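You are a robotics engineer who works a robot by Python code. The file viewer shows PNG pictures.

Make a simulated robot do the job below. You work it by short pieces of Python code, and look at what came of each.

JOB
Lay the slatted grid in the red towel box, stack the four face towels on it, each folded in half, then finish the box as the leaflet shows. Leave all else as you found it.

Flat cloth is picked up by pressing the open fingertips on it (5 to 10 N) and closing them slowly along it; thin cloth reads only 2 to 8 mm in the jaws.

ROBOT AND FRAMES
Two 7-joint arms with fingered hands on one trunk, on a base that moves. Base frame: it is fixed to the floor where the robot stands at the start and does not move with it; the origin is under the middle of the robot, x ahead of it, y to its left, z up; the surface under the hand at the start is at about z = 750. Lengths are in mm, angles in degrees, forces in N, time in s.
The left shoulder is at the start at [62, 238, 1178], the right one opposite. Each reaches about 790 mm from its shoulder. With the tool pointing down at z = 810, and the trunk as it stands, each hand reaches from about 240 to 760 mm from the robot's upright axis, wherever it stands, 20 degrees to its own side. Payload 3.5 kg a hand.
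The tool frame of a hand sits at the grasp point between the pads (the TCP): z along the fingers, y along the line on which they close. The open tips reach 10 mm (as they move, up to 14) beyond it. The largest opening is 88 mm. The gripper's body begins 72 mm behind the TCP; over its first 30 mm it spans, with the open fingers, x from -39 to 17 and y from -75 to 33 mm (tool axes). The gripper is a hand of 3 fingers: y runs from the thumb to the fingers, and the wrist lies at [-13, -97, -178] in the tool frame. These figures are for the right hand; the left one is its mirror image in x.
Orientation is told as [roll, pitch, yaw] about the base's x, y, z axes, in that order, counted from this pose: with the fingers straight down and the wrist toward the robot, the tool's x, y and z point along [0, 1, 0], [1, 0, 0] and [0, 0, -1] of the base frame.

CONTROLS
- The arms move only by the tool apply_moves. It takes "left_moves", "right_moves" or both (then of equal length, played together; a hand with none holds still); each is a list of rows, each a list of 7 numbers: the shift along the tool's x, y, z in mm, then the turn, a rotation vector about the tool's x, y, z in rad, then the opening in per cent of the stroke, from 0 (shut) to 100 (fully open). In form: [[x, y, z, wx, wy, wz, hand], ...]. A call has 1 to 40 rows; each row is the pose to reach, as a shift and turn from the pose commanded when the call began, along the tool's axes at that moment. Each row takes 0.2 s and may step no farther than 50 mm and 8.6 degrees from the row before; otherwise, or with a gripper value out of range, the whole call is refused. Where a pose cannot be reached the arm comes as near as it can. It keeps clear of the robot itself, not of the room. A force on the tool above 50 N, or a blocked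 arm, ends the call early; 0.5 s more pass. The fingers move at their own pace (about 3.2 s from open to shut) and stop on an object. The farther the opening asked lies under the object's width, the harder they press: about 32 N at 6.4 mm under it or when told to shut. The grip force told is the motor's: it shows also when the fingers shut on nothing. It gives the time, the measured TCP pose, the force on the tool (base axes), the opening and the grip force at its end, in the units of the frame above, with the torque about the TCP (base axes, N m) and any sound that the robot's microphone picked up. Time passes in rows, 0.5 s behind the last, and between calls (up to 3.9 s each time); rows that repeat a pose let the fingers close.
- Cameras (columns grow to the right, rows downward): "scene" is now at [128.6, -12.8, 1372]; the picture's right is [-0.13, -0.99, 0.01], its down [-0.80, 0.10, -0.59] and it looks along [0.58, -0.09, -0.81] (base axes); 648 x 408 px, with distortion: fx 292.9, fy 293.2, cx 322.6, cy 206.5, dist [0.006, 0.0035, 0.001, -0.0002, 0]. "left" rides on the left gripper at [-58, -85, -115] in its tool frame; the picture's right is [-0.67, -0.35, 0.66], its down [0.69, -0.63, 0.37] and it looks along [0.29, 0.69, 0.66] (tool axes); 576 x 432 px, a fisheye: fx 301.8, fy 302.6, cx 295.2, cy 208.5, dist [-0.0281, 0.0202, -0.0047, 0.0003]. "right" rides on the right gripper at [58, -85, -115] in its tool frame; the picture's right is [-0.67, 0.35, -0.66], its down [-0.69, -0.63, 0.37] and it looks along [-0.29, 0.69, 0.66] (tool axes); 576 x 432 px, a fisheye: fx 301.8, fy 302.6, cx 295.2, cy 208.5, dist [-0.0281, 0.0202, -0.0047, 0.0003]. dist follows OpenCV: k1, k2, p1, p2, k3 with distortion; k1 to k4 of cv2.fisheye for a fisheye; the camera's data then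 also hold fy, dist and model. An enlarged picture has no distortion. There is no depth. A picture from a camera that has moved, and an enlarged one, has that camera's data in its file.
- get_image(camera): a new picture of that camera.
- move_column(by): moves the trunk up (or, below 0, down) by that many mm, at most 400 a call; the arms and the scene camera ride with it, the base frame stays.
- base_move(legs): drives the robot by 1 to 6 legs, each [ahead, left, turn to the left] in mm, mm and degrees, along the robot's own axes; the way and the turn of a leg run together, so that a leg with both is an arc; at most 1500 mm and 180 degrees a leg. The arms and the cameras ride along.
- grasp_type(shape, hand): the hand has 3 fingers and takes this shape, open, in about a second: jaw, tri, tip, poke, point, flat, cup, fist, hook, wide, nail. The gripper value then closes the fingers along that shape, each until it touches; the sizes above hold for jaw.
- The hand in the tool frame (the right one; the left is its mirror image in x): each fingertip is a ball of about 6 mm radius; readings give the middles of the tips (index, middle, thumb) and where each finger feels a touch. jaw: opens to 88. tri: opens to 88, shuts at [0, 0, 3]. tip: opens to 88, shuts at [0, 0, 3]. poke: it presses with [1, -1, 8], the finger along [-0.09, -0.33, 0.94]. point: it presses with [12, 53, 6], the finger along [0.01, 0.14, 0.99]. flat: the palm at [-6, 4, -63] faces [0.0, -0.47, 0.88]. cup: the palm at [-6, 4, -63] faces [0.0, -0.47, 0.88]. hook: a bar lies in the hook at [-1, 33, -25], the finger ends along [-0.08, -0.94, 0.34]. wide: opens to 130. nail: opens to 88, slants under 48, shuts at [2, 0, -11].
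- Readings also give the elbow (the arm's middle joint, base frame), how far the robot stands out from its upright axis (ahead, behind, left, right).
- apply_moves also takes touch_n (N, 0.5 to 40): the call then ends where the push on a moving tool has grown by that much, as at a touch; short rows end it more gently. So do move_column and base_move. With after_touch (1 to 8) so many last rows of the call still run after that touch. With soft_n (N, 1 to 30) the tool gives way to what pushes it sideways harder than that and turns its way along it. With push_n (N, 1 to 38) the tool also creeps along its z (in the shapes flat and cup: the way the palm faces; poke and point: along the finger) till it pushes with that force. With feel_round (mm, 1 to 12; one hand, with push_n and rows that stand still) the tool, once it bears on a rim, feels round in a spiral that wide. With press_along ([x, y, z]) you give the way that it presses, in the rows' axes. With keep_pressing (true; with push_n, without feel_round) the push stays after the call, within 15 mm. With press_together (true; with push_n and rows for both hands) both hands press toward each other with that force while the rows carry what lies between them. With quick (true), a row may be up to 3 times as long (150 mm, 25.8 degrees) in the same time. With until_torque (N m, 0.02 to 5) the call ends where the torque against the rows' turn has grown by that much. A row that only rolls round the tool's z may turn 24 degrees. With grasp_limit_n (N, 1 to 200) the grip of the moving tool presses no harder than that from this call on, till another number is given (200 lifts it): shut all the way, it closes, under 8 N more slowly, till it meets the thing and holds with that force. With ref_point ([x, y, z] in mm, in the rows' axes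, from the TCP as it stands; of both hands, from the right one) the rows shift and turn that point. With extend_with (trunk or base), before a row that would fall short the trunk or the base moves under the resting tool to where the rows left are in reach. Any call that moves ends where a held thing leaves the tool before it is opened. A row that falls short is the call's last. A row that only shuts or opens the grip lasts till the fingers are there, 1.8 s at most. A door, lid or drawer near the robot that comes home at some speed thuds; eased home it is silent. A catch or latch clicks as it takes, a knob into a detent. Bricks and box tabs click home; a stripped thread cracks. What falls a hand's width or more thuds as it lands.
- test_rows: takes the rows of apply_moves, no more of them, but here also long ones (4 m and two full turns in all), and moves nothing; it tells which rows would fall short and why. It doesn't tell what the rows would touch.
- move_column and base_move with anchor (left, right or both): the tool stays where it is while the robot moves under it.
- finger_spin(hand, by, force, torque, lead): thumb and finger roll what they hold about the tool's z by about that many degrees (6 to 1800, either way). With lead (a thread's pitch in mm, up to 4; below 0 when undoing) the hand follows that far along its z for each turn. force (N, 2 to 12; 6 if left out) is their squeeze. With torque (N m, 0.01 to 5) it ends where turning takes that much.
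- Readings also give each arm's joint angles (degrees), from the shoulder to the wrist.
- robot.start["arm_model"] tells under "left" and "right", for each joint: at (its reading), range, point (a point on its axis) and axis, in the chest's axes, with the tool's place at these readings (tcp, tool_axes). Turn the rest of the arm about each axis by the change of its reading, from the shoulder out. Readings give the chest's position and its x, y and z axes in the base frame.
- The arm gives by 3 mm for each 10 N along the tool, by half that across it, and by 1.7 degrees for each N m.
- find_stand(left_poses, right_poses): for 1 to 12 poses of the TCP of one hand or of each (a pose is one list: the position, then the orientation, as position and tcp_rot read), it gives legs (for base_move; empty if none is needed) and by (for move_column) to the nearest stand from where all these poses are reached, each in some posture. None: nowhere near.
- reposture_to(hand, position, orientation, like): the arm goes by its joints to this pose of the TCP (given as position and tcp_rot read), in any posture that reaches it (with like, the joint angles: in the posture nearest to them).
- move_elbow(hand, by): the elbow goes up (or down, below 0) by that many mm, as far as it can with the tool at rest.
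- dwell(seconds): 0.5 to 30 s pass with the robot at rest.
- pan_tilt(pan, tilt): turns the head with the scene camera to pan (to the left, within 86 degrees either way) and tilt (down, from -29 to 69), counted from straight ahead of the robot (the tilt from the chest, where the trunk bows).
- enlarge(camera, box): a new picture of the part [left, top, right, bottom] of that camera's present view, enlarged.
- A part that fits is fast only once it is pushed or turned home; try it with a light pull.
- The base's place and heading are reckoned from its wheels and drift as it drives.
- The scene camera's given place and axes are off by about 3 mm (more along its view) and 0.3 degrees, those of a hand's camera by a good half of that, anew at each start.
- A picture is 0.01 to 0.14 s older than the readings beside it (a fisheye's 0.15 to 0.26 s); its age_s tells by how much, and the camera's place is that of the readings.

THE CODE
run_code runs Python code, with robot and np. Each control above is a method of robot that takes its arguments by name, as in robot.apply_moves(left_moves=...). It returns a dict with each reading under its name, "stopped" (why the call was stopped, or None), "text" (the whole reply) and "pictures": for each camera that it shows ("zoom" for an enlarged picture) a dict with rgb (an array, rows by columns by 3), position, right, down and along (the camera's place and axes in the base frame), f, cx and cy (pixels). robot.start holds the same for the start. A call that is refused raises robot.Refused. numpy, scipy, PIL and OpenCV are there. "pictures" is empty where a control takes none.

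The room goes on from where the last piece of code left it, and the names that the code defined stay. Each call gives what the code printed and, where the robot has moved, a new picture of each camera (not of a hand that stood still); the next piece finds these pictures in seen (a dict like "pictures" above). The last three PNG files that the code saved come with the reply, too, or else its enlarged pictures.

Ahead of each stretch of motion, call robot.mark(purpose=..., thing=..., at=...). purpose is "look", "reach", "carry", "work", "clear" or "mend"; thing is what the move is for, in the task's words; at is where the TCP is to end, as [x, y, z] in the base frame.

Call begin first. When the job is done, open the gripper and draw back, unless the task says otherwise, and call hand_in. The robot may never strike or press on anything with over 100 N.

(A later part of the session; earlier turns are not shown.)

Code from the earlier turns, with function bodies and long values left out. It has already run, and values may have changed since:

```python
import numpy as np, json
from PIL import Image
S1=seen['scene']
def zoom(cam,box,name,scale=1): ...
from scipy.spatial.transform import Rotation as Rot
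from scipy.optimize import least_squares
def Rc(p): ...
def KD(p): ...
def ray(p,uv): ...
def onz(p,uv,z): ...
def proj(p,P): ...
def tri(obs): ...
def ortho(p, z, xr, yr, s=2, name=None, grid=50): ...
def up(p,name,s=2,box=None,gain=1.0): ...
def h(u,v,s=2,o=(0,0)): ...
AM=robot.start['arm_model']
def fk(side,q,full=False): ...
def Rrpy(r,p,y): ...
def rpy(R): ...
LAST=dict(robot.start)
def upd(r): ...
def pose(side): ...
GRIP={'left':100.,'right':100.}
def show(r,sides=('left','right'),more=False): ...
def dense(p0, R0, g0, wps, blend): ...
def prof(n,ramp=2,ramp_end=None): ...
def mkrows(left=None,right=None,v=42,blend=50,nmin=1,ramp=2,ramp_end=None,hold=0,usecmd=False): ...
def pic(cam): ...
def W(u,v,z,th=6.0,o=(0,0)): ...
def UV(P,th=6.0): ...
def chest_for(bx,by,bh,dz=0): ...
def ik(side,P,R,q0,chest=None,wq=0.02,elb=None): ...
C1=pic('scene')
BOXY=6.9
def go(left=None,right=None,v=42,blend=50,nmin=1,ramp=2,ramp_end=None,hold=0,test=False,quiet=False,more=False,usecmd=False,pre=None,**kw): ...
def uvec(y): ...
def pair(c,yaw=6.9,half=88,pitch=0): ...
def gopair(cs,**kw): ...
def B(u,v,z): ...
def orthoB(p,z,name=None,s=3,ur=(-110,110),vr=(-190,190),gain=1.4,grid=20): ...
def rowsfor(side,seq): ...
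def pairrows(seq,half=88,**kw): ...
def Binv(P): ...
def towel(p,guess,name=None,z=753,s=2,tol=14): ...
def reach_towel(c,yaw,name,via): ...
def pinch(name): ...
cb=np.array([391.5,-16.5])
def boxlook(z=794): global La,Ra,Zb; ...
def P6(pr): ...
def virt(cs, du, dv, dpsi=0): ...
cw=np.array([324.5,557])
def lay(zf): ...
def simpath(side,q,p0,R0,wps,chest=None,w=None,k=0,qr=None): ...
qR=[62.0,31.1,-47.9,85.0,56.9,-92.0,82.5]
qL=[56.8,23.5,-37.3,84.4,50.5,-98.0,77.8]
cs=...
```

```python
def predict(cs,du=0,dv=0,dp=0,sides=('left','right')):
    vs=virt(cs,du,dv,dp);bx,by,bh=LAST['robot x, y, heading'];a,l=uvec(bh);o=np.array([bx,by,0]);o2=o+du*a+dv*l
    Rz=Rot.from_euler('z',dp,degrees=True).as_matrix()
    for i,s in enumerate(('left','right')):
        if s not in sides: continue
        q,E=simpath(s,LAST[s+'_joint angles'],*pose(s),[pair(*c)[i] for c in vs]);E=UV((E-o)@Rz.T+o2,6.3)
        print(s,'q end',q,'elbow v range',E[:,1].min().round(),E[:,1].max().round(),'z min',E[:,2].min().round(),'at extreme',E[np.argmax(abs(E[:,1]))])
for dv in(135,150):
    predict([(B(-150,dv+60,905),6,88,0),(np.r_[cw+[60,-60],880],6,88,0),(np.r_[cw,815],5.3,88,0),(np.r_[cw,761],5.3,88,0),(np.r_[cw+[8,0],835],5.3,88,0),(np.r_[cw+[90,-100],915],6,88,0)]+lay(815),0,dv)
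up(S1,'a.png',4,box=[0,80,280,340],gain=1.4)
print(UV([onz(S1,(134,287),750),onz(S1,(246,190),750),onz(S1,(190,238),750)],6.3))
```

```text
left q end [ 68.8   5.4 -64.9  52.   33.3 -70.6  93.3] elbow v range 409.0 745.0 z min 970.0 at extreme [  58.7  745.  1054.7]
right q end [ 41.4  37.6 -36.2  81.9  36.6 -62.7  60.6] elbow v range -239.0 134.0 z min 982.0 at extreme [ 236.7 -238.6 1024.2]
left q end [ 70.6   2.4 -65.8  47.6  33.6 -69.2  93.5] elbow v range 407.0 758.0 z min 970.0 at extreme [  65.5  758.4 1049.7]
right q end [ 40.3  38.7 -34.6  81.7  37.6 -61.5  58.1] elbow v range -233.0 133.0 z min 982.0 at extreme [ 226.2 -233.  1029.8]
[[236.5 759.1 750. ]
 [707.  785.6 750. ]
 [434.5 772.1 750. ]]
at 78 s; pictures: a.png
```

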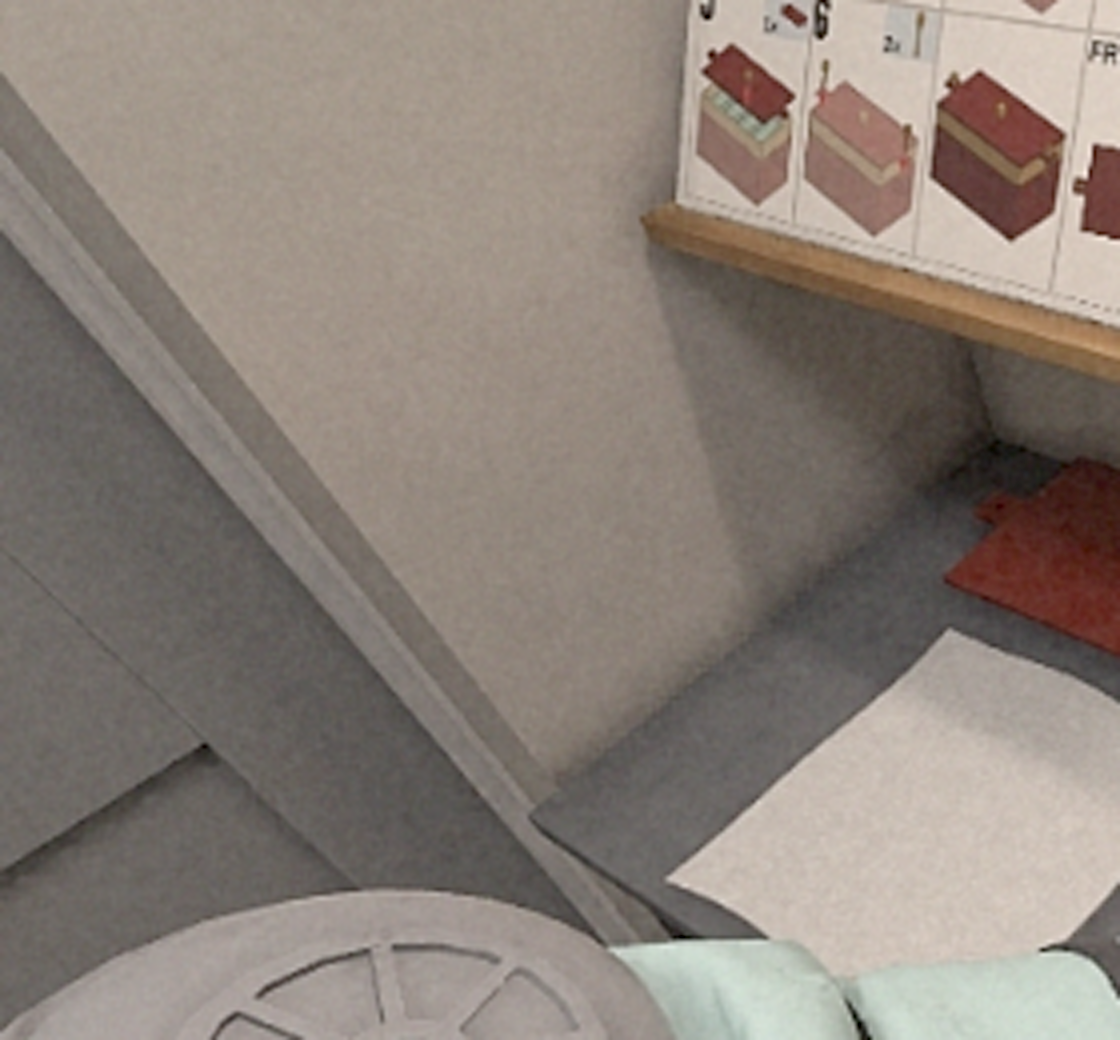

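```python
def lower_elbow(side,q,by,chest=None):
    cp,ch=chest if chest else (np.array(LAST['chest position']),np.array(LAST['chest axes']).T)
    q=np.array(q,float);P,R,pts=fk(side,q,True);z0=(ch@pts[3])[2]
    for t in np.linspace(0,by,8)[1:]:
        q0=q.copy()
        def f(x):
            p,r,pts=fk(side,x,True);return np.r_[p-P,Rot.from_matrix(r@R.T).as_rotvec()*300,((ch@pts[3])[2]-z0-t)*0.3,(x-q0)*0.003]
        q=least_squares(f,q).x
    return q
def predict(cs,du=0,dv=0,dp=0,sides=('left','right'),by={},verbose=False):
    vs=virt(cs,du,dv,dp);bx,by_,bh=LAST['robot x, y, heading'];a,l=uvec(bh);o=np.array([bx,by_,0]);o2=o+du*a+dv*l
    Rz=Rot.from_euler('z',dp,degrees=True).as_matrix()
    for i,s in enumerate(('left','right')):
        if s not in sides: continue
        q=np.array(LAST[s+'_joint angles'])
        if s in by: q=lower_elbow(s,q,by[s])
        p0,R0=pose(s);print(s,by.get(s),'start',q)
        for c in vs:
            w=pair(*c[:4])[i];q,E=simpath(s,q,p0,R0,[w]);p0,R0=w;E=UV((E-o)@Rz.T+o2,6.3);print('    ',q,'elbow',E[-1])
csW=[(B(-150,195,905),6,88,0),(np.r_[cw+[60,-60],860],6,88,0),(np.r_[cw,815],5.3,88,0),(np.r_[cw,761],5.3,88,0),(np.r_[cw+[8,0],835],5.3,88,0),(np.r_[cw+[100,-100],915],6,88,0)]+lay(815)
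for b in(-40,-60):
    predict(csW,0,140,0,('left',),{'left':b})
```

```text
left -40 start [  51.    13.5  -23.9   84.1   41.  -101.7   67.9]
     [  24.1   13.2  -19.7  127.5   51.  -133.2   77.9] elbow [209.2 519.9 895.4]
     [   1.9   34.7    1.1  130.5   57.5 -101.5   52.3] elbow [ 94.  642.6 920.3]
     [-14.6  36.7  10.2 127.4  57.3 -81.   33.1] elbow [  8.  653.9 940.5]
     [-15.2  32.2   6.5 119.5  50.  -70.9  25. ] elbow [  1.7 632.8 927.2]
     [-12.4  38.6  11.1 128.9  60.5 -85.4  36.7] elbow [ 21.  662.6 943.8]
     [  17.4   36.6   -5.7  130.7   66.9 -118.5   70.1] elbow [175.9 642.4 935.5]
     [  44.4   -3.9  -41.1  104.7   48.5 -142.5  106.7] elbow [281.9 403.9 941.7]
     [  58.8    3.2  -40.5   84.2   47.3 -117.5   95.3] elbow [341.5 421.7 997.4]
     [ 63.    4.  -49.9  62.2  35.3 -86.3  87.1] elbow [ 351.8  417.5 1013. ]
     [ 65.1   1.9 -55.2  50.5  26.  -71.3  87.6] elbow [ 352.5  403.2 1019.1]
left -60 start [  47.6    1.9  -10.3   83.8   29.  -102.6   55.5]
     [  19.4   -5.   -10.2  127.2   35.1 -130.1   55.6] elbow [178.4 432.5 882.9]
     [   4.3   12.7   12.4  130.7   54.5 -113.6   36.7] elbow [103.3 542.3 875.9]
     [ -9.1  15.9  21.3 127.8  58.9 -96.5  19.4] elbow [ 27.5 563.4 887.1]
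     [-11.   12.4  19.2 119.8  51.8 -83.9   9.1] elbow [ 17.  544.2 883.8]
     [  -6.4   17.6   21.9  129.3   61.7 -101.8   24. ] elbow [ 42.3 572.3 887.6]
     [  17.7   12.4    7.   130.7   60.5 -132.2   54.3] elbow [177.2 532.8 886.6]
     [  35.   -15.9  -32.9  104.2   26.4 -134.3   84.9] elbow [229.7 356.3 925.5]
     [  51.    -8.7  -26.6   83.7   29.9 -117.2   80.1] elbow [301.7 377.2 968.5]
     [ 56.7  -3.1 -35.4  61.8  22.7 -87.1  76.9] elbow [326.9 394.9 987.9]
     [ 59.8  -3.  -40.9  50.2  14.7 -71.4  78.9] elbow [334.1 389.5 999.1]
at 78 s; pictures: none, as the robot has not moved
```

```python
cw=np.array([324.,554.])
robot.mark(purpose='reach',thing='white face towel',at=list(pair(np.r_[cw,762],5.3)[1][0]))
r=upd(robot.move_elbow(hand='left',by=-50));show(r,['left'],True)
cs=virt([(B(-150,195,905),6,88,0,45),(np.r_[cw+[60,-60],860],6,88,0,60),(np.r_[cw,812],5.3,88,0,60)],0,140)
gopair(cs,test=True)
r=gopair(cs,v=40,more=True);print(r['stands out'])
```

```text
t 79.5 stopped: None
  left [629.1, 247.4, 904.1] [-0.3, -2.0, 6.9] F [-0.1, -0.7, 0.0] M [0.39, 0.04, 0.18] open 21.2 gf 0.1 elb [288.0, 378.0, 975.0]
    q [50.6, 12.2, -22.1, 84.0, 39.7, -102.0, 66.4] tips [[-4.8, 15.8, 4.5], [9.0, 16.4, 3.7], [0.1, -17.3, 2.0]]
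13 rows: every row is in reach
left fingertips at the last pose, as now bent (base frame): [[349.0, 500.0, 809.0], [347.0, 513.0, 810.0], [315.0, 501.0, 811.0]]
right fingertips at the last pose, as now bent (base frame): [[365.0, 334.0, 810.0], [365.0, 320.0, 810.0], [331.0, 326.0, 811.0]]
t 83.5 stopped: None
  left [332.3, 502.5, 813.0] [0.1, -0.2, 5.2] F [1.2, -0.1, 0.5] M [0.31, 0.15, -0.12] open 51.6 gf 0.0 elb [-49.0, 506.0, 938.0]
    q [-14.7, 35.8, 10.2, 127.9, 56.8, -81.4, 32.8] tips [[-4.7, 32.2, 4.1], [8.8, 31.7, 3.7], [0.2, -32.7, 1.9]]
  right [348.3, 327.9, 812.7] [-0.2, 0.2, 5.3] F [-0.4, 0.5, -2.6] M [0.04, -0.07, 0.14] open 51.6 gf 0.1 elb [326.0, 29.0, 1027.0]
    q [70.3, -11.6, -83.3, 77.3, 63.2, -117.9, 143.8] tips [[4.4, 31.9, 2.2], [-9.7, 31.8, 2.9], [-0.6, -33.1, 3.0]]
  > left joints allow a turn about the tool's z of: [270.0, -50.0]
  > right joints allow a turn about the tool's z of: [10.0, -90.0]
[400.0, 260.0, 490.0, 320.0]
at 83 s; pictures: scene, right, left
```

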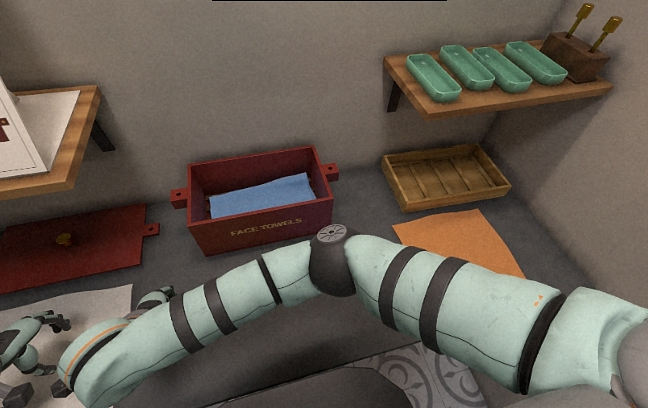

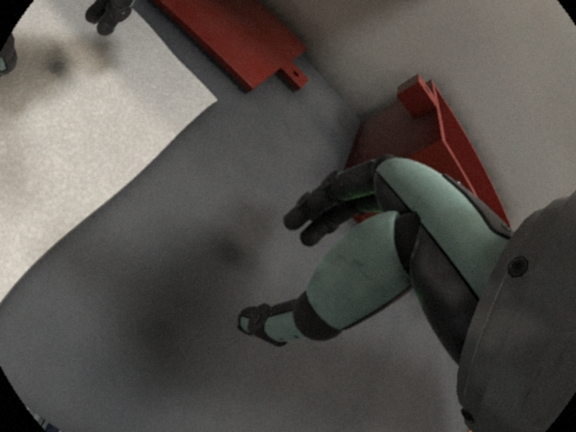

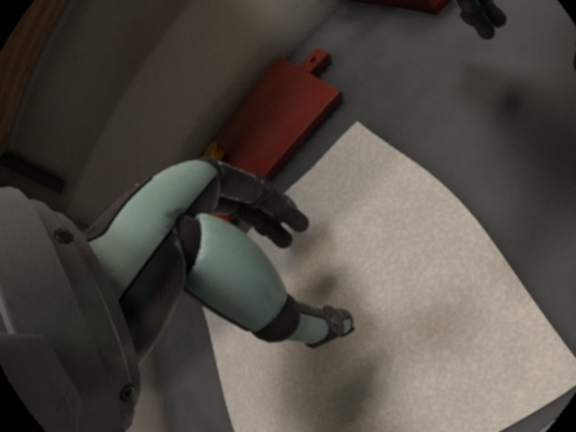

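```python
Lw0=pic('left')
r=upd(robot.base_move(legs=[[0,140,0]]));show(r);print(r['robot x, y, heading'],r['stands out'])
Ra,La=pic('right'),pic('left')
ims=[]
for p in(La,Ra,Lw0):
    ortho(p,753,(160,490),(400,720),1.4,'t.png');ims.append(np.array(Image.open('t.png')))
Image.fromarray(np.hstack(ims)).save('a.png')
C=pic('scene');uv=proj(C,B(0,0,860));Zb=zoom('scene',[int(uv[0]-90),int(uv[1]-55),int(uv[0]+90),int(uv[1]+55)],'b.png',2);orthoB(Zb,878,'b.png')
import os;os.remove('t.png')
```

```text
t 85.4 stopped: None
  left [317.1, 639.8, 813.1] [0.1, -0.2, 5.1] F [0.7, 0.0, 0.5] M [0.24, 0.27, 0.13] open 51.6 gf 0.1 elb [-64.0, 644.0, 938.0]
  right [333.0, 464.3, 812.7] [-0.2, 0.2, 5.2] F [0.3, 0.8, -0.4] M [-0.16, 0.07, 0.01] open 51.6 gf 0.0 elb [311.0, 166.0, 1026.0]
[14.9, 232.4, 6.8] [400.0, 260.0, 490.0, 320.0]
at 85 s; pictures: scene, right, left, a.png, b.png
```

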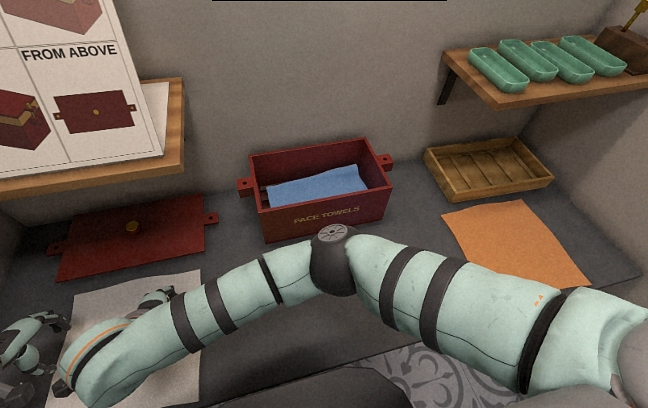

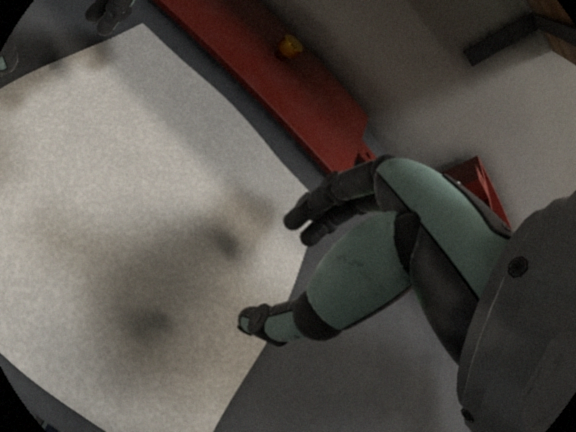

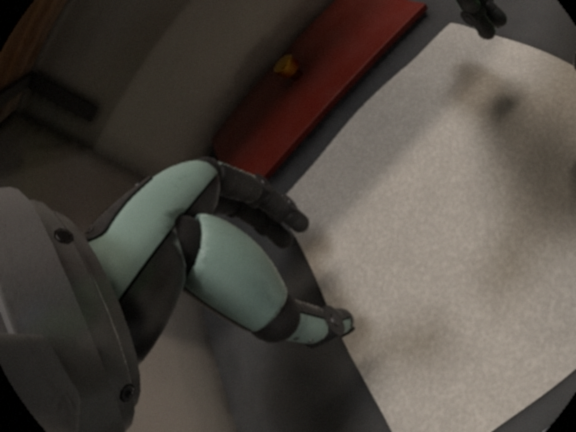

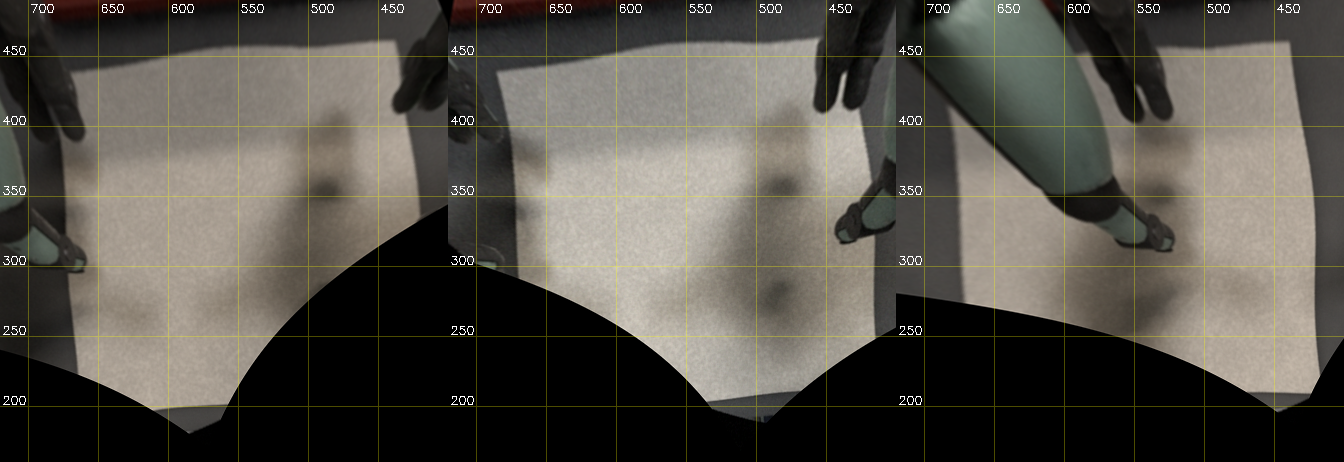

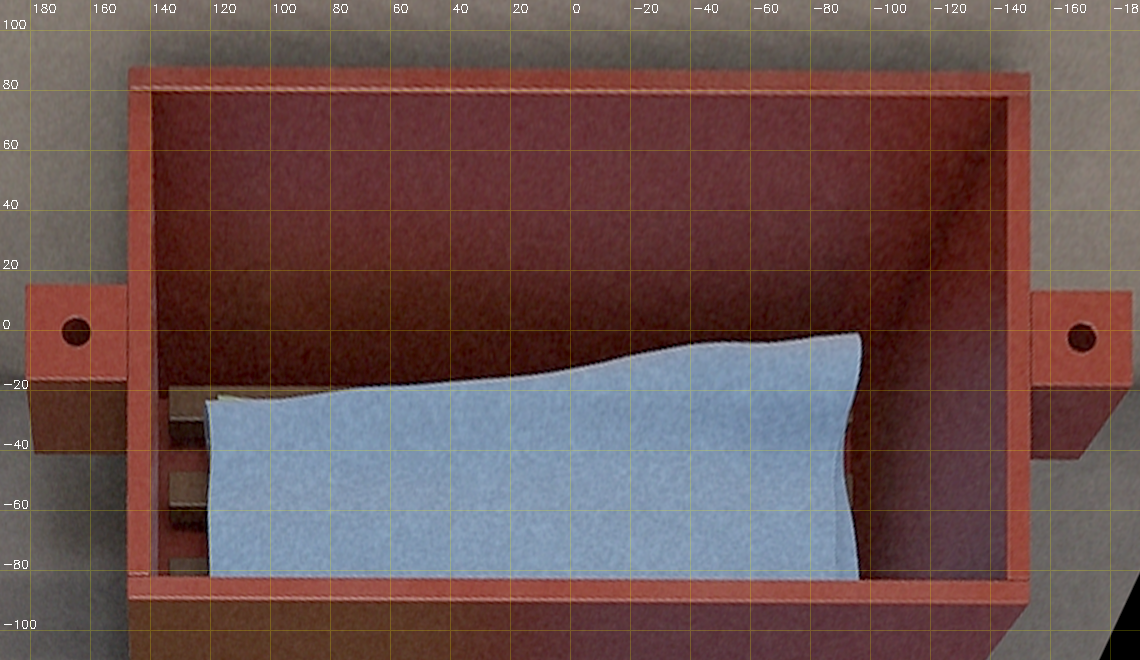

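```python
BOXC=B(-1.2,-2.7,0)[:2];BOXY=6.7
def pinch(name,n=9):
    robot.mark(purpose='work',thing=name,at=list(pose('right')[0]-[0,0,6]))
    rows=[[0,0,0,0,0,0,60]]*5+[[0,0,0,0,0,0,g] for g in (55,50,45,40,35,30,25,20,15,10,5,0,0)]
    r=upd(robot.apply_moves(left_moves=rows,right_moves=rows,push_n=n));GRIP.update(left=0,right=0);show(r,more=True);return r
cw=np.array([326.3,548.5])
cs=[(np.r_[cw,768],5.6,88,0,60)]
gopair(cs,test=True)
r=gopair(cs,v=25,ramp=1);print(r['stands out'])
if r['stopped'] is None and np.linalg.norm((pose('left')[0]+pose('right')[0])[:2]/2-cw)<3: pinch('white face towel')
def tablelook(c):
    global Ra,La
    Ra,La=pic('right'),pic('left');C=pic('scene');ims=[]
    for p in(La,Ra,C):
        ortho(p,753,(c[0]-160,c[0]+160),(c[1]-160,c[1]+160),1.4,'a.png');ims.append(np.array(Image.open('a.png')))
    Image.fromarray(np.hstack(ims)).save('a.png')
tablelook(cw)
```

```text
3 rows: every row is in reach
left fingertips at the last pose, as now bent (base frame): [[350.0, 635.0, 764.0], [348.0, 649.0, 764.0], [285.0, 633.0, 766.0]]
right fingertips at the last pose, as now bent (base frame): [[366.0, 469.0, 765.0], [368.0, 455.0, 765.0], [302.0, 458.0, 765.0]]
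t 86.9 stopped: None
  left [317.3, 636.6, 767.7] [-0.1, -0.1, 5.5] F [0.6, -0.5, -0.4] M [0.32, 0.21, 0.11] open 51.6 gf 0.0 elb [-68.0, 623.0, 926.0]
  right [334.8, 460.7, 768.0] [0.1, 0.1, 5.7] F [0.7, 0.4, -1.8] M [0.0, -0.12, 0.23] open 51.8 gf 0.1 elb [305.0, 166.0, 1019.0]
  > left joints allow a turn about the tool's z of: [260.0, -50.0]
  > right joints allow a turn about the tool's z of: [0.0, -90.0]
[400.0, 260.0, 470.0, 320.0]
t 93.6 stopped: None
  left [320.1, 636.1, 761.1] [-0.1, -0.6, 5.5] F [6.0, 0.5, 9.5] M [0.22, -0.19, -0.02] open 8.2 gf 31.7 elb [-67.0, 621.0, 924.0]
    q [-15.2, 31.1, 6.2, 120.2, 48.6, -70.9, 25.5] tips [[-5.3, 11.0, 2.7], [10.4, 8.7, 2.7], [-0.4, -3.7, -0.1]]
  right [337.0, 461.0, 761.3] [0.3, -0.4, 5.6] F [6.8, 2.2, 8.0] M [0.15, -0.04, 0.28] open 12.4 gf 32.4 elb [301.0, 167.0, 1016.0]
    q [68.5, -12.8, -90.6, 70.3, 56.4, -105.7, 141.1] tips [[6.2, 13.7, 3.2], [-8.5, 12.9, 2.5], [2.0, -4.2, -0.9]]
  > left joints allow a turn about the tool's z of: [270.0, -50.0]
  > right joints allow a turn about the tool's z of: [0.0, -90.0]
at 94 s; pictures: scene, right, left, a.png
```

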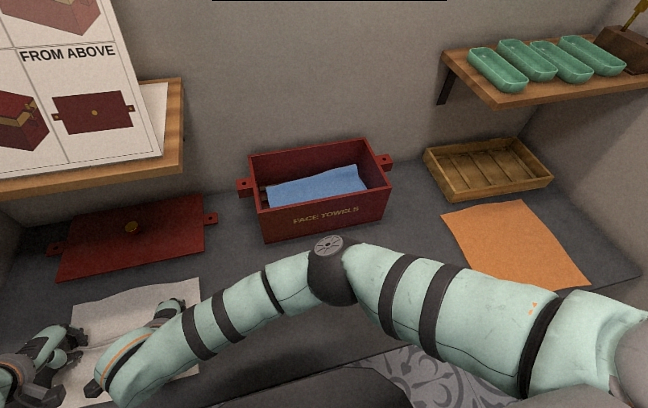

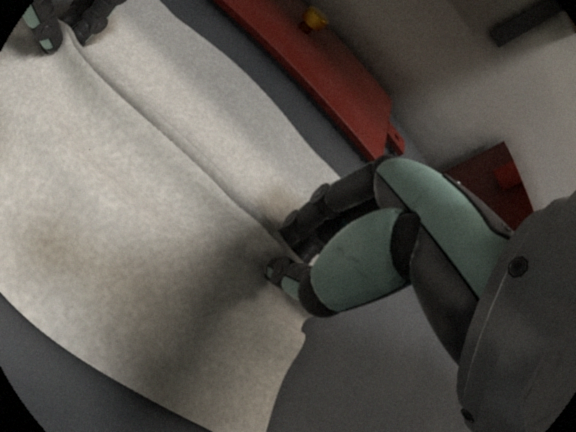

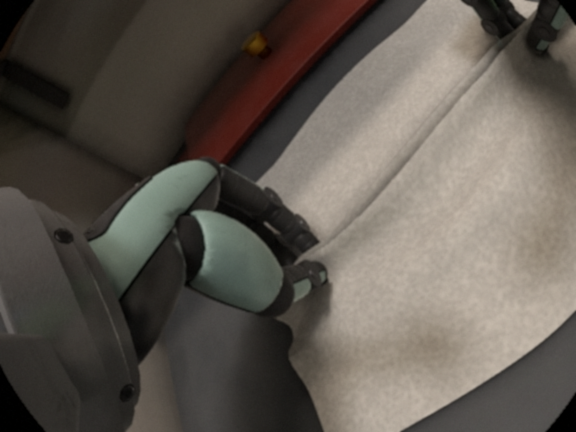

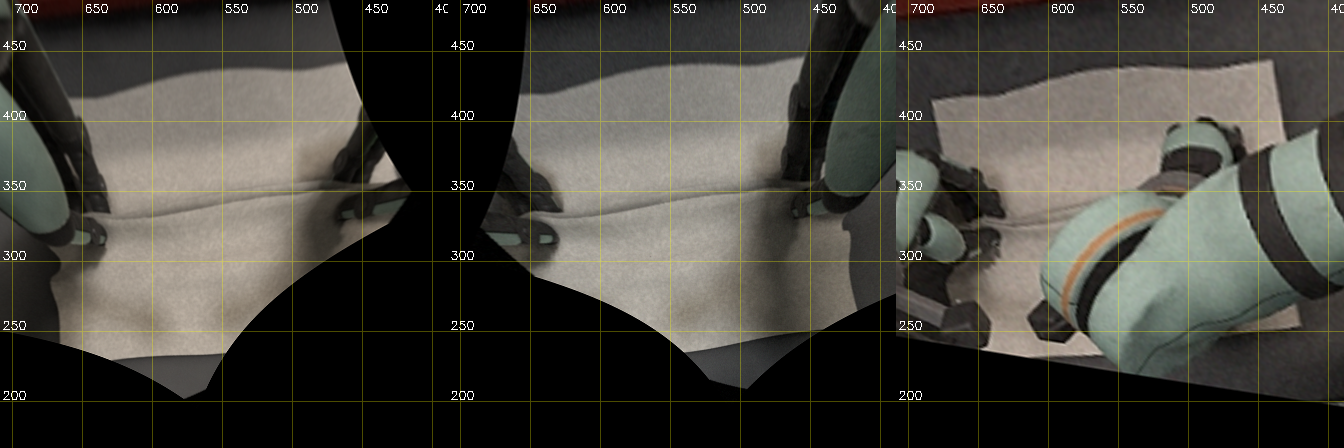

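```python
C=pic('scene')
X=tri([(C,(183.5,167.5)),(S1,(311,177))]);print('left shelf FR top',X,Binv(X[0]))
pl,_=pose('left');pr,_=pose('right');c0=(pl+pr)/2;hf=np.linalg.norm(pl-pr)/2;print(c0,hf,Binv(c0))
cs=[(c0+[10,-5,80],5.6,hf),(B(-175,290,915),6.2,88),(B(-150,0,925),BOXY,88)]
predict(cs)
gopair(cs,v=30,test=True)
```

```text
left shelf FR top (array([ 449. ,  361.7, 1083.6]), [3.2, 3.2]) [-138.4  225.2 1083.6]
[328.6 548.5 761.2] 87.95689285098696 [-236.2  424.8  761.2]
left None start [-15.2  31.1   6.2 120.2  48.6 -70.9  25.5]
     [-10.2  37.1   9.9 130.4  59.8 -89.6  39.9] elbow [ 30.3 656.  935.8]
     [  16.7   30.4   -8.8  135.9   65.5 -127.7   76.3] elbow [172.4 613.1 915.9]
     [  43.6   -5.1  -40.2  104.3   46.3 -141.7  104.4] elbow [276.  398.  939.6]
right None start [  68.5  -12.8  -90.6   70.3   56.4 -105.7  141.1]
     [  73.3   -7.7  -80.9   82.3   67.2 -120.4  144.2] elbow [ 343.1  120.8 1041.5]
     [  73.9   19.2  -72.   110.5   78.8 -128.6  142.9] elbow [ 388.8   -9.9 1072.8]
     [ 50.8  75.7 -55.4 133.1  65.5 -85.9 100.3] elbow [ 248.3 -269.6 1137.4]
20 rows: every row is in reach
left fingertips at the last pose, as now bent (base frame): [[464.0, 221.0, 915.0], [461.0, 236.0, 916.0], [449.0, 223.0, 918.0]]
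right fingertips at the last pose, as now bent (base frame): [[485.0, 58.0, 919.0], [487.0, 43.0, 920.0], [468.0, 52.0, 923.0]]
at 94 s; pictures: scene
```

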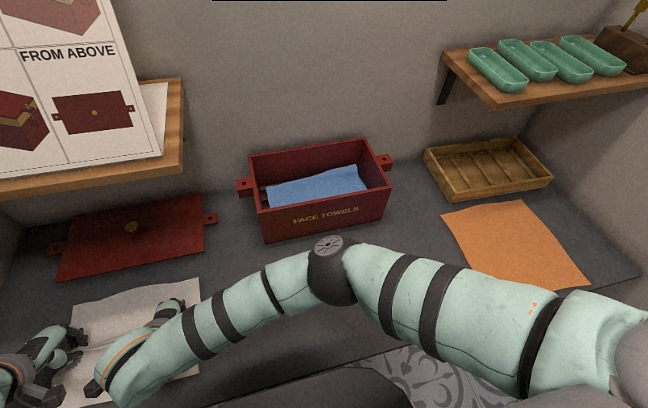

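```python
print(Binv(onz(C,(183.5,167.5),1077)),Binv(onz(C,(183,78),1077)),Binv(onz(C,(0,183),1077)))
robot.mark(purpose='carry',thing='white face towel',at=list(B(38,-88,816)))
cs=[(c0+[10,-5,80],5.6,hf),(B(-192,290,900),6.2,88),(B(-175,70,922),BOXY,88),(B(-150,0,929),BOXY,88)]
gopair(cs,v=32,test=True)
r=gopair(cs,v=32,more=True,ramp=3)
C=pic('scene');uv=proj(C,B(-160,0,860));Zq=zoom('scene',[int(uv[0]-90),int(uv[1]-55),int(uv[0]+90),int(uv[1]+55)],'b.png',2)
```

```text
[-135.9  227.1 1077. ] [  96.7  230.2 1077. ] [-111.8  447.1 1077. ]
19 rows: every row is in reach
left fingertips at the last pose, as now bent (base frame): [[464.0, 221.0, 919.0], [461.0, 236.0, 920.0], [449.0, 223.0, 922.0]]
right fingertips at the last pose, as now bent (base frame): [[485.0, 58.0, 923.0], [487.0, 43.0, 924.0], [468.0, 52.0, 927.0]]
t 98.7 stopped: None
  left [452.8, 224.8, 921.5] [0.1, 0.5, 6.7] F [0.5, -0.1, -0.1] M [0.12, 0.15, -0.13] open 7.6 gf 32.6 elb [246.0, 443.0, 947.0]
    q [46.4, -0.8, -43.2, 105.8, 54.3, -144.3, 111.9] tips [[-6.3, 9.6, 2.1], [6.3, 8.6, 1.6], [-0.4, -3.7, -0.1]]
  right [472.4, 50.6, 925.5] [-0.3, 0.4, 6.9] F [0.6, -0.1, -2.9] M [0.18, -0.02, 0.27] open 7.6 gf 31.8 elb [285.0, -240.0, 1152.0]
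    q [56.6, 76.9, -61.4, 134.5, 66.0, -85.8, 103.4] tips [[5.0, 10.7, 2.8], [-7.9, 10.5, 3.4], [0.9, -4.2, -0.5]]
  > left joints allow a turn about the tool's z of: [190.0, -10.0]
  > right joints allow a turn about the tool's z of: [40.0, -310.0]
at 99 s; pictures: scene, right, left, b.png
```

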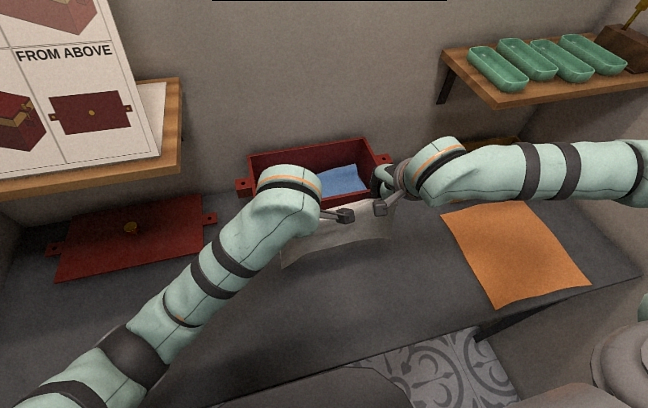

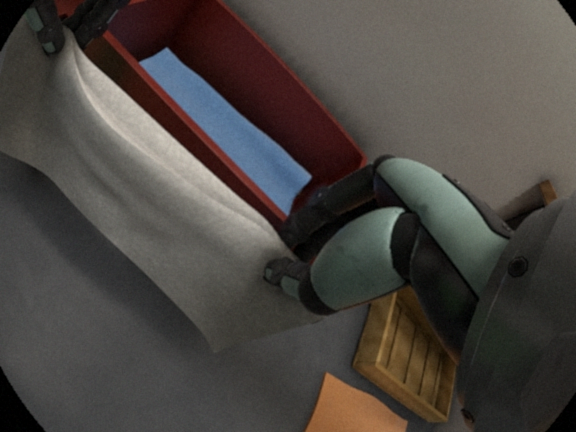

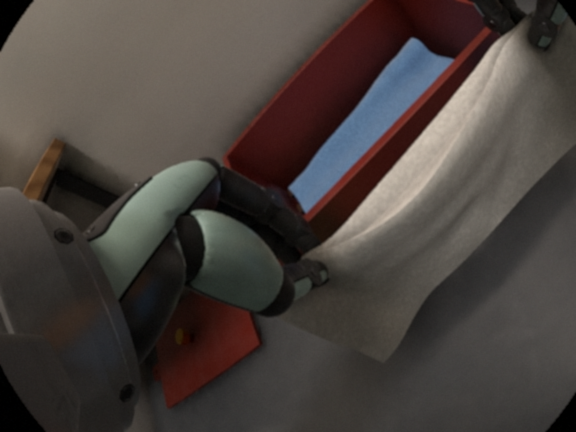

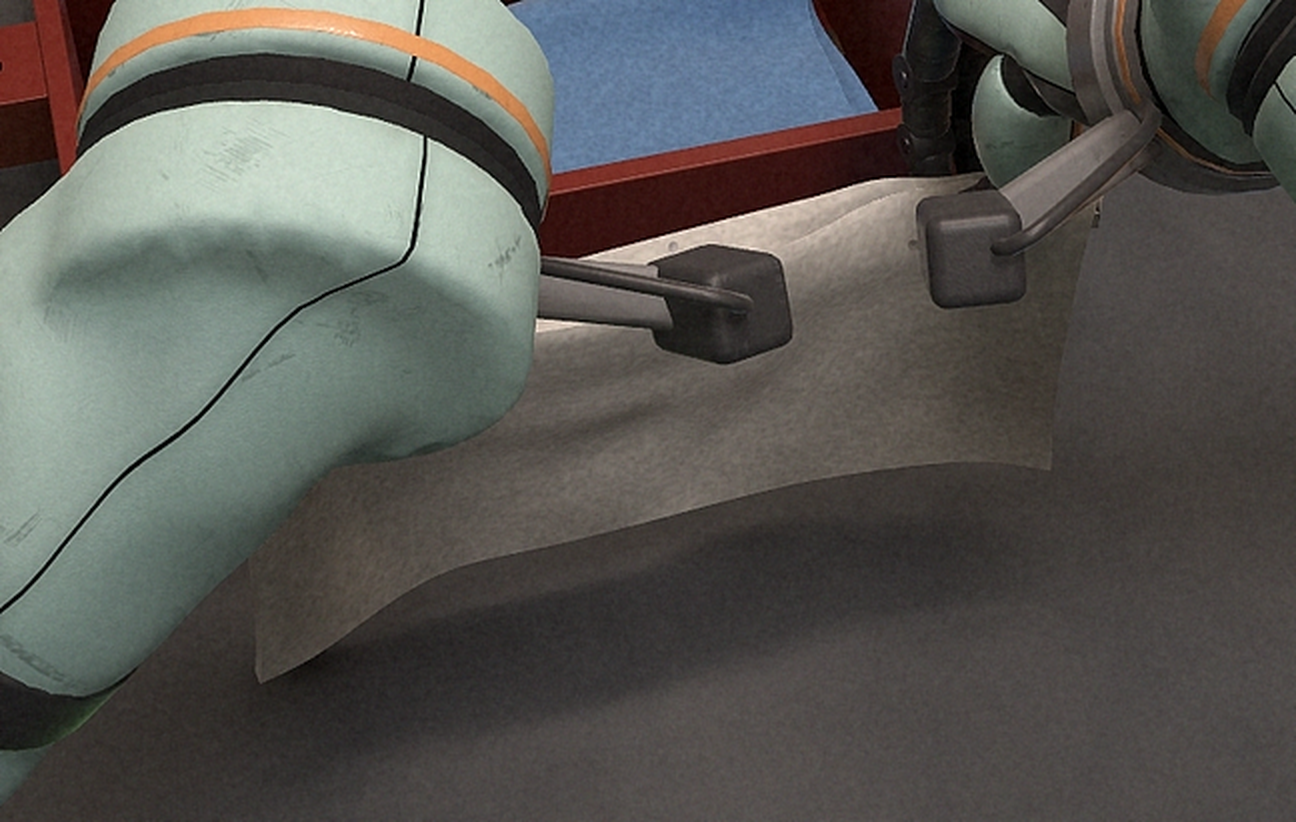

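```python
cs=[(B(-53,0,920),BOXY,88,0),(B(6,0,843),BOXY,88,-4),(B(39,0,817),BOXY,88,-11)]
predict(cs)
gopair(cs,v=22,blend=35,test=True)
r=gopair(cs,v=22,blend=35,more=True,hold=1)
Ra,La=pic('right'),pic('left')
Image.fromarray(np.vstack([orthoB(Ra,800,s=2.5),orthoB(La,800,s=2.5)])).save('a.png')
```

```text
left None start [  46.4   -0.8  -43.2  105.8   54.3 -144.3  111.9]
     [  60.9    5.6  -43.3   84.7   51.  -117.3   98.1] elbow [ 349.7  427.3 1006.4]
     [ 64.    5.5 -52.6  63.5  37.7 -86.7  89.2] elbow [ 355.7  420.1 1017.1]
     [ 65.9   3.2 -58.1  51.7  27.1 -71.4  90. ] elbow [ 355.6  404.9 1021.9]
right None start [ 56.6  76.9 -61.4 134.5  66.  -85.8 103.4]
     [ 61.5  66.9 -61.3 111.3  67.8 -77.5  87.5] elbow [ 298.2 -238.1 1132.5]
     [ 57.3  55.3 -63.5  92.1  52.3 -63.2  80.2] elbow [ 316.6 -203.2 1080.5]
     [ 54.8  49.8 -63.1  83.3  38.  -53.9  80.9] elbow [ 319.4 -184.8 1054.8]
13 rows: every row is in reach
left fingertips at the last pose, as now bent (base frame): [[652.0, 241.0, 816.0], [648.0, 254.0, 817.0], [637.0, 245.0, 816.0]]
right fingertips at the last pose, as now bent (base frame): [[673.0, 76.0, 817.0], [674.0, 63.0, 817.0], [658.0, 71.0, 817.0]]
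t 102.3 stopped: None
  left [640.8, 246.1, 817.2] [0.2, -10.8, 6.8] F [-0.3, -2.4, 0.6] M [0.21, 0.12, 0.05] open 7.4 gf 31.9 elb [311.0, 447.0, 1025.0]
    q [66.4, 4.5, -60.1, 53.8, 29.1, -72.8, 91.9] tips [[-6.3, 9.6, 2.1], [7.1, 8.8, 1.9], [-0.4, -3.7, -0.1]]
  right [661.7, 70.6, 817.4] [0.0, -10.9, 6.6] F [-0.7, 2.0, -1.3] M [-0.01, 0.04, 0.11] open 7.2 gf 31.7 elb [335.0, -151.0, 1054.0]
    q [54.1, 49.9, -61.9, 84.5, 38.0, -55.3, 80.9] tips [[5.7, 12.3, 4.1], [-8.6, 12.2, 3.1], [0.9, -4.2, -0.5]]
  > left joints allow a turn about the tool's z of: [50.0, -30.0]
  > right joints allow a turn about the tool's z of: [110.0, -30.0]
at 102 s; pictures: scene, right, left, a.png
```

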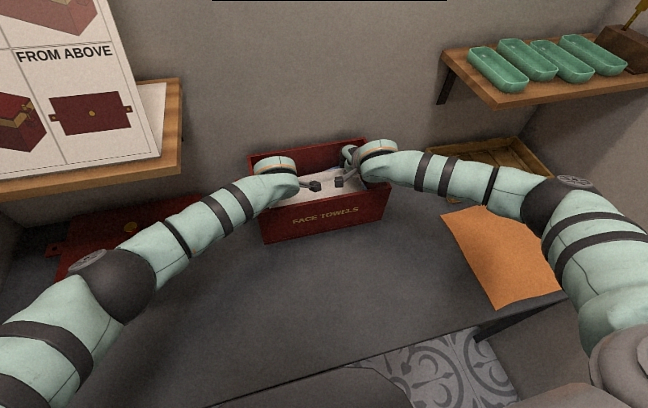

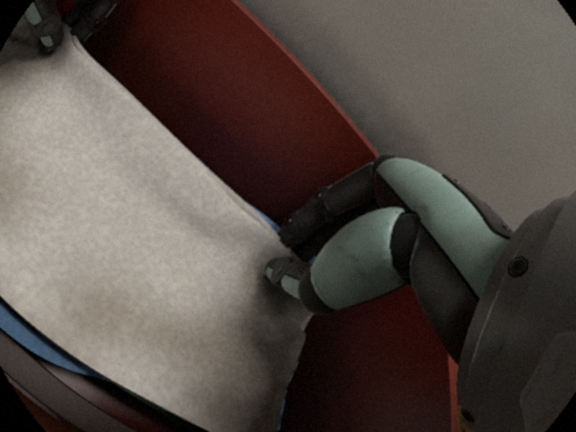

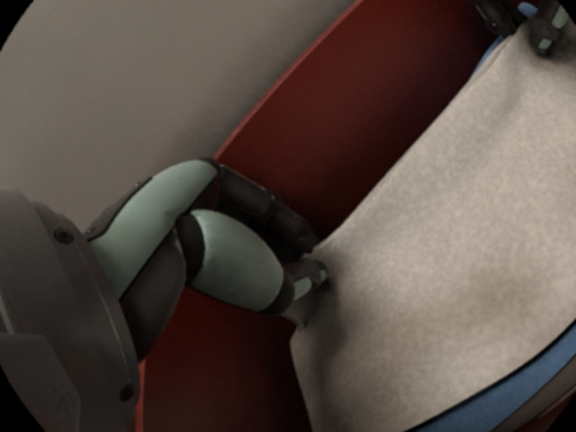

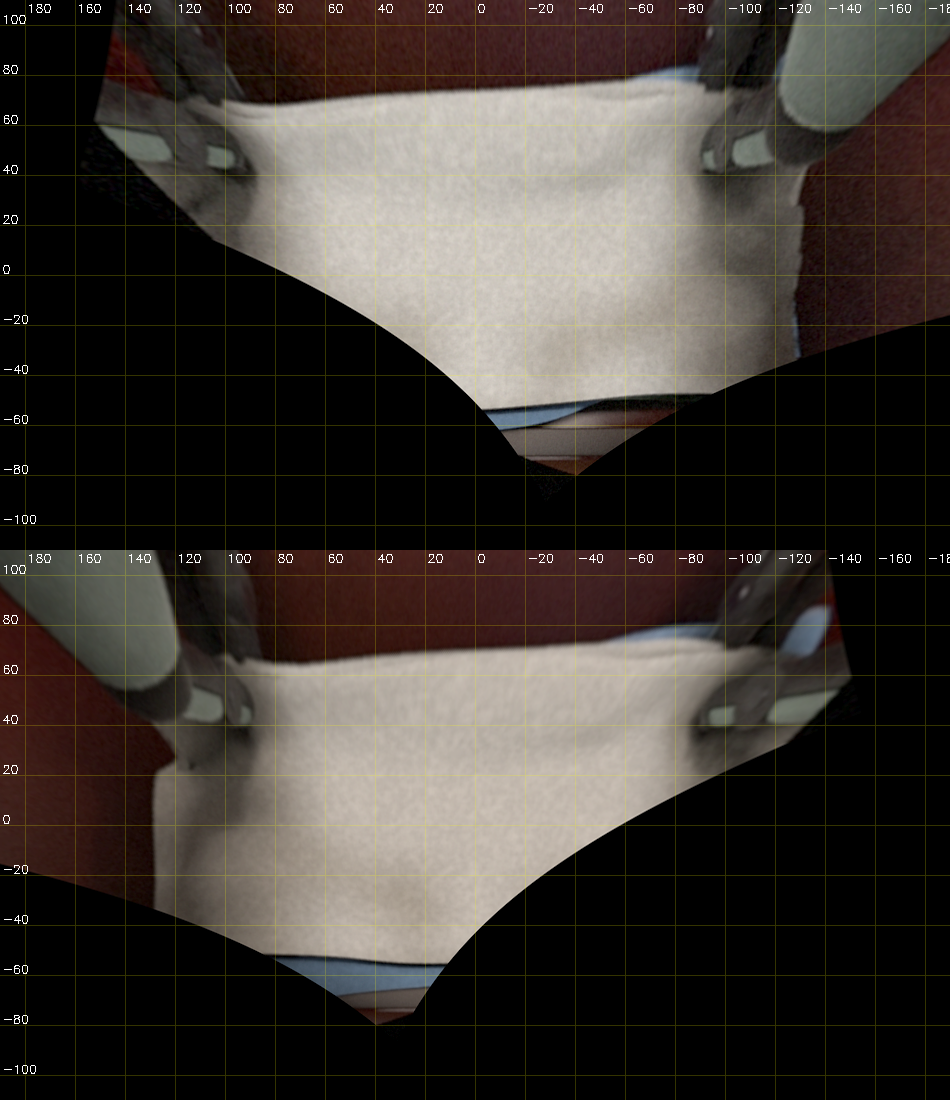

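```python
def simq(side,q,p0,R0,wps,chest=None,blend=30):
    cp,ch=chest if chest else (np.array(LAST['chest position']),np.array(LAST['chest axes']).T)
    out,s=dense(p0,R0,0,wps,blend);n=int(s[-1]/10)+1;q=np.array(q,float);Q=[]
    for t in np.linspace(0,s[-1],n+1):
        X=np.array([np.interp(t,s,out[:,i]) for i in range(6)]);P=ch.T@(X[:3]-cp);R=ch.T@R0@Rot.from_rotvec(X[3:]).as_matrix()
        for it in range(2):
            p,r=fk(side,q);e=np.r_[P-p,Rot.from_matrix(R@r.T).as_rotvec()*300];J=np.zeros((6,7))
            for i in range(7):
                d=q.copy();d[i]+=0.01;p2,r2=fk(side,d);J[:,i]=np.r_[p2-p,Rot.from_matrix(r2@r.T).as_rotvec()*300]/0.01
            q=q+J.T@np.linalg.solve(J@J.T+1e-3*np.eye(6),e)
        Q.append(q.copy())
    return np.array(Q)
def spheres(side,q,chest=None):
    cp,ch=chest if chest else (np.array(LAST['chest position']),np.array(LAST['chest axes']).T)
    P,R,pts=fk(side,q,True);P=ch@P+cp;R=ch@R;pts=pts@ch.T+cp;m=1 if side=='right' else -1
    S=[(pts[3],66,'elbow'),(pts[5],56,'wrist')]
    for t in np.linspace(0,1,5): S.append((pts[2]+(pts[3]-pts[2])*t,58,'upper'))
    for t in np.linspace(-0.3,0.9,9): S.append((pts[4]+(pts[5]-pts[4])*t,46 if t<0.1 else 42,'fore'))
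    for c,rad,nm in(((-13*m,-50,-115),38,'flange'),((-13*m,-72,-145),40,'flange'),((61*m,-93,-123),17,'cam'),((-5*m,-15,-85),26,'palm'),((-3*m,18,-70),20,'knuckle')): S.append((P+R@np.array(c),rad,nm))
    return S
OBS={'Lshelf':((-137,226,1058),(110,720,1078)),'leaflet':((-137,260,1078),(110,720,1400)),'Rshelf':((-96,-700,1058),(110,-293,1078)),'Lwall':((-900,680,0),(110,900,2000)),'Rwall':((-900,-900,0),(110,-683,2000)),'back':((98,-900,0),(300,900,2000)),'table':((-384,-900,720),(110,900,750))}
def clearance(side,Q,chest=None,obs=None,thr=45):
    best={}
    for i,q in enumerate(Q):
        for c,rad,nm in spheres(side,q,chest):
            b=Binv(c)
            for k,(lo,hi) in (obs or OBS).items():
                d=np.linalg.norm(np.maximum(0,np.maximum(np.array(lo)-b,b-np.array(hi))))-rad
                if d<best.get(k,(thr,))[0]: best[k]=(round(d),nm,i)
    return best
def check(left=None,right=None,by={},blend=30,chest=None,start=None):
    out={}
    for s,w in(('left',left),('right',right)):
        if w is None: continue
        q=np.array(LAST[s+'_joint angles']) if not start else start[s][0]
        p0=pose(s) if not start else start[s][1:]
        if s in by: q=lower_elbow(s,q,by[s],chest)
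        Q=simq(s,q,*p0,w,chest,blend);rg=np.array(AM[s]['range'])
        mg=np.minimum(Q-rg[:,0],rg[:,1]-Q).min(0)
        print(s,'n',len(Q),'q end',Q[-1],'limit margin',mg.min().round(),'j',mg.argmin()+1,clearance(s,Q,chest));out[s]=Q[-1]
    return out
def checkpair(cs,**kw): return check([pair(*c[:4])[0] for c in cs],[pair(*c[:4])[1] for c in cs],**kw)
print(clearance('left',[LAST['left_joint angles']]))
checkpair([(B(26,0,905),BOXY,88,-2),(B(-150,0,905),BOXY,88,0)])
checkpair([(B(34,0,835),BOXY,88,-11),(B(0,0,862),BOXY,88,-8),(B(-48,0,900),BOXY,88,-4),(B(-150,0,900),BOXY,88,0)])
checkpair([(B(34,0,835),BOXY,88,-11),(B(0,-12,862),BOXY,88,-8),(B(-45,-30,900),BOXY,88,-4),(B(-150,-100,900),BOXY,88,0)])
```

```text
{'Lshelf': (31, 'fore', 0), 'back': (37, 'knuckle', 0)}
left n 27 q end [  49.5    4.3  -49.2  104.3   55.5 -137.6  115.4] limit margin 26.0 j 6 {'Lshelf': (-22, 'fore', 8), 'back': (35, 'knuckle', 1), 'leaflet': (5, 'fore', 9)}
right n 27 q end [ 52.5  75.3 -61.3 132.3  60.7 -83.2 102.3] limit margin 12.0 j 4 {'back': (35, 'knuckle', 1)}
left n 24 q end [  47.3    2.8  -48.   103.9   51.9 -136.4  112.1] limit margin 26.0 j 2 {'Lshelf': (17, 'fore', 7), 'back': (35, 'knuckle', 0), 'leaflet': (44, 'fore', 9)}
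right n 24 q end [ 50.1  74.3 -59.4 131.9  60.  -83.8 101.5] limit margin 12.0 j 4 {'back': (35, 'knuckle', 0)}
left n 26 q end [  57.7  -10.8  -51.3   82.    45.7 -127.3  113.1] limit margin 12.0 j 2 {'Lshelf': (21, 'fore', 6), 'back': (35, 'knuckle', 0)}
right n 26 q end [ 42.9  91.8 -57.5 127.2  57.4 -57.5  84.5] limit margin 17.0 j 4 {'back': (35, 'knuckle', 0)}
at 102 s; pictures: none, as the robot has not moved
```

```python
Zq=zoom('scene',[425,185,605,320],'b.png',1)
Cw=C
ortho(seen['scene'] if False else Zq,753,(270,590),(-460,-140),2,'a.png')
co=np.array([427.,-299.])
out=[(B(35,0,840),BOXY,88,-11,24),(B(0,-10,864),BOXY,88,-8,24),(B(-45,-25,900),BOXY,88,-4,30)]
DV=-280
bx,by_,bh=LAST['robot x, y, heading'];a,l=uvec(bh)
def chest_shift(du,dv):
    bx,by_,bh=LAST['robot x, y, heading'];a,l=uvec(bh)
    return np.array(LAST['chest position'])+du*a+dv*l,np.array(LAST['chest axes']).T
cs=out+[(B(-150,-90,895),6,88,0,50)]+virt([(np.r_[co,812],5.3,88,0,60)],0,DV)
print(Binv(cs[-1][0]))
for b in(-70,-90,-100):
    qs=checkpair(cs,by={'right':b})
    ch=chest_shift(0,DV);hov=pair(np.r_[co,812],5.3)
    st={'left':(qs['left'],)+hov[0],'right':(qs['right'],)+hov[1]}
    checkpair([(np.r_[co,761],5.3,88,0),(np.r_[co+[10,5],841],5.3,88,0),(B(-175,-290,905),6,88,0),(B(-165,-70,922),BOXY,88,0),(B(-150,0,929),BOXY,88,0),(B(-53,0,922),BOXY,88,0),(B(6,0,853),BOXY,88,-4),(B(39,0,827),BOXY,88,-11),(B(35,0,850),BOXY,88,-11),(B(-45,0,900),BOXY,88,-4)],chest=ch,start=st);print()
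```

```text
[-237.8 -148.4  812. ]
left n 39 q end [  50.9  -17.6  -68.    73.5   37.  -117.7  121.2] limit margin 5.0 j 2 {'Lshelf': (19, 'fore', 5), 'back': (35, 'knuckle', 0), 'leaflet': (45, 'fore', 4)}
right n 39 q end [-16.8  68.8  -7.  126.8  45.7 -57.5  60.9] limit margin 16.0 j 4 {'back': (35, 'knuckle', 0)}
left n 89 q end [  31.9   32.5  -16.2  109.5   52.  -102.4   64.1] limit margin 5.0 j 2 {'back': (37, 'knuckle', 77)}
right n 89 q end [  63.2   12.8  -53.9   86.6   50.4 -108.2  102.7] limit margin 7.0 j 4 {'Rwall': (-42, 'elbow', 11), 'back': (37, 'knuckle', 77)}

left n 39 q end [  50.9  -17.6  -68.    73.5   37.  -117.7  121.2] limit margin 5.0 j 2 {'Lshelf': (19, 'fore', 5), 'back': (35, 'knuckle', 0), 'leaflet': (45, 'fore', 4)}
right n 39 q end [-17.6  53.    2.4 126.7  52.  -68.1  46.9] limit margin 16.0 j 4 {'back': (35, 'knuckle', 0)}
left n 89 q end [  31.9   32.5  -16.2  109.5   52.  -102.4   64.1] limit margin 5.0 j 2 {'back': (37, 'knuckle', 77)}
right n 89 q end [  60.1   10.2  -49.4   86.5   46.8 -109.6   99.1] limit margin 8.0 j 4 {'Rwall': (-6, 'elbow', 12), 'back': (37, 'knuckle', 77)}

left n 39 q end [  50.9  -17.6  -68.    73.5   37.  -117.7  121.2] limit margin 5.0 j 2 {'Lshelf': (19, 'fore', 5), 'back': (35, 'knuckle', 0), 'leaflet': (45, 'fore', 4)}
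right n 39 q end [-17.   45.2   6.4 126.8  54.1 -73.7  40.8] limit margin 16.0 j 4 {'back': (35, 'knuckle', 0)}
left n 89 q end [  31.9   32.5  -16.2  109.5   52.  -102.4   64.1] limit margin 5.0 j 2 {'back': (37, 'knuckle', 77)}
right n 89 q end [  57.9    8.1  -46.3   86.4   43.9 -110.4   96.3] limit margin 8.0 j 4 {'Rwall': (19, 'elbow', 12), 'back': (37, 'knuckle', 77)}
at 102 s; pictures: b.png, a.png
```

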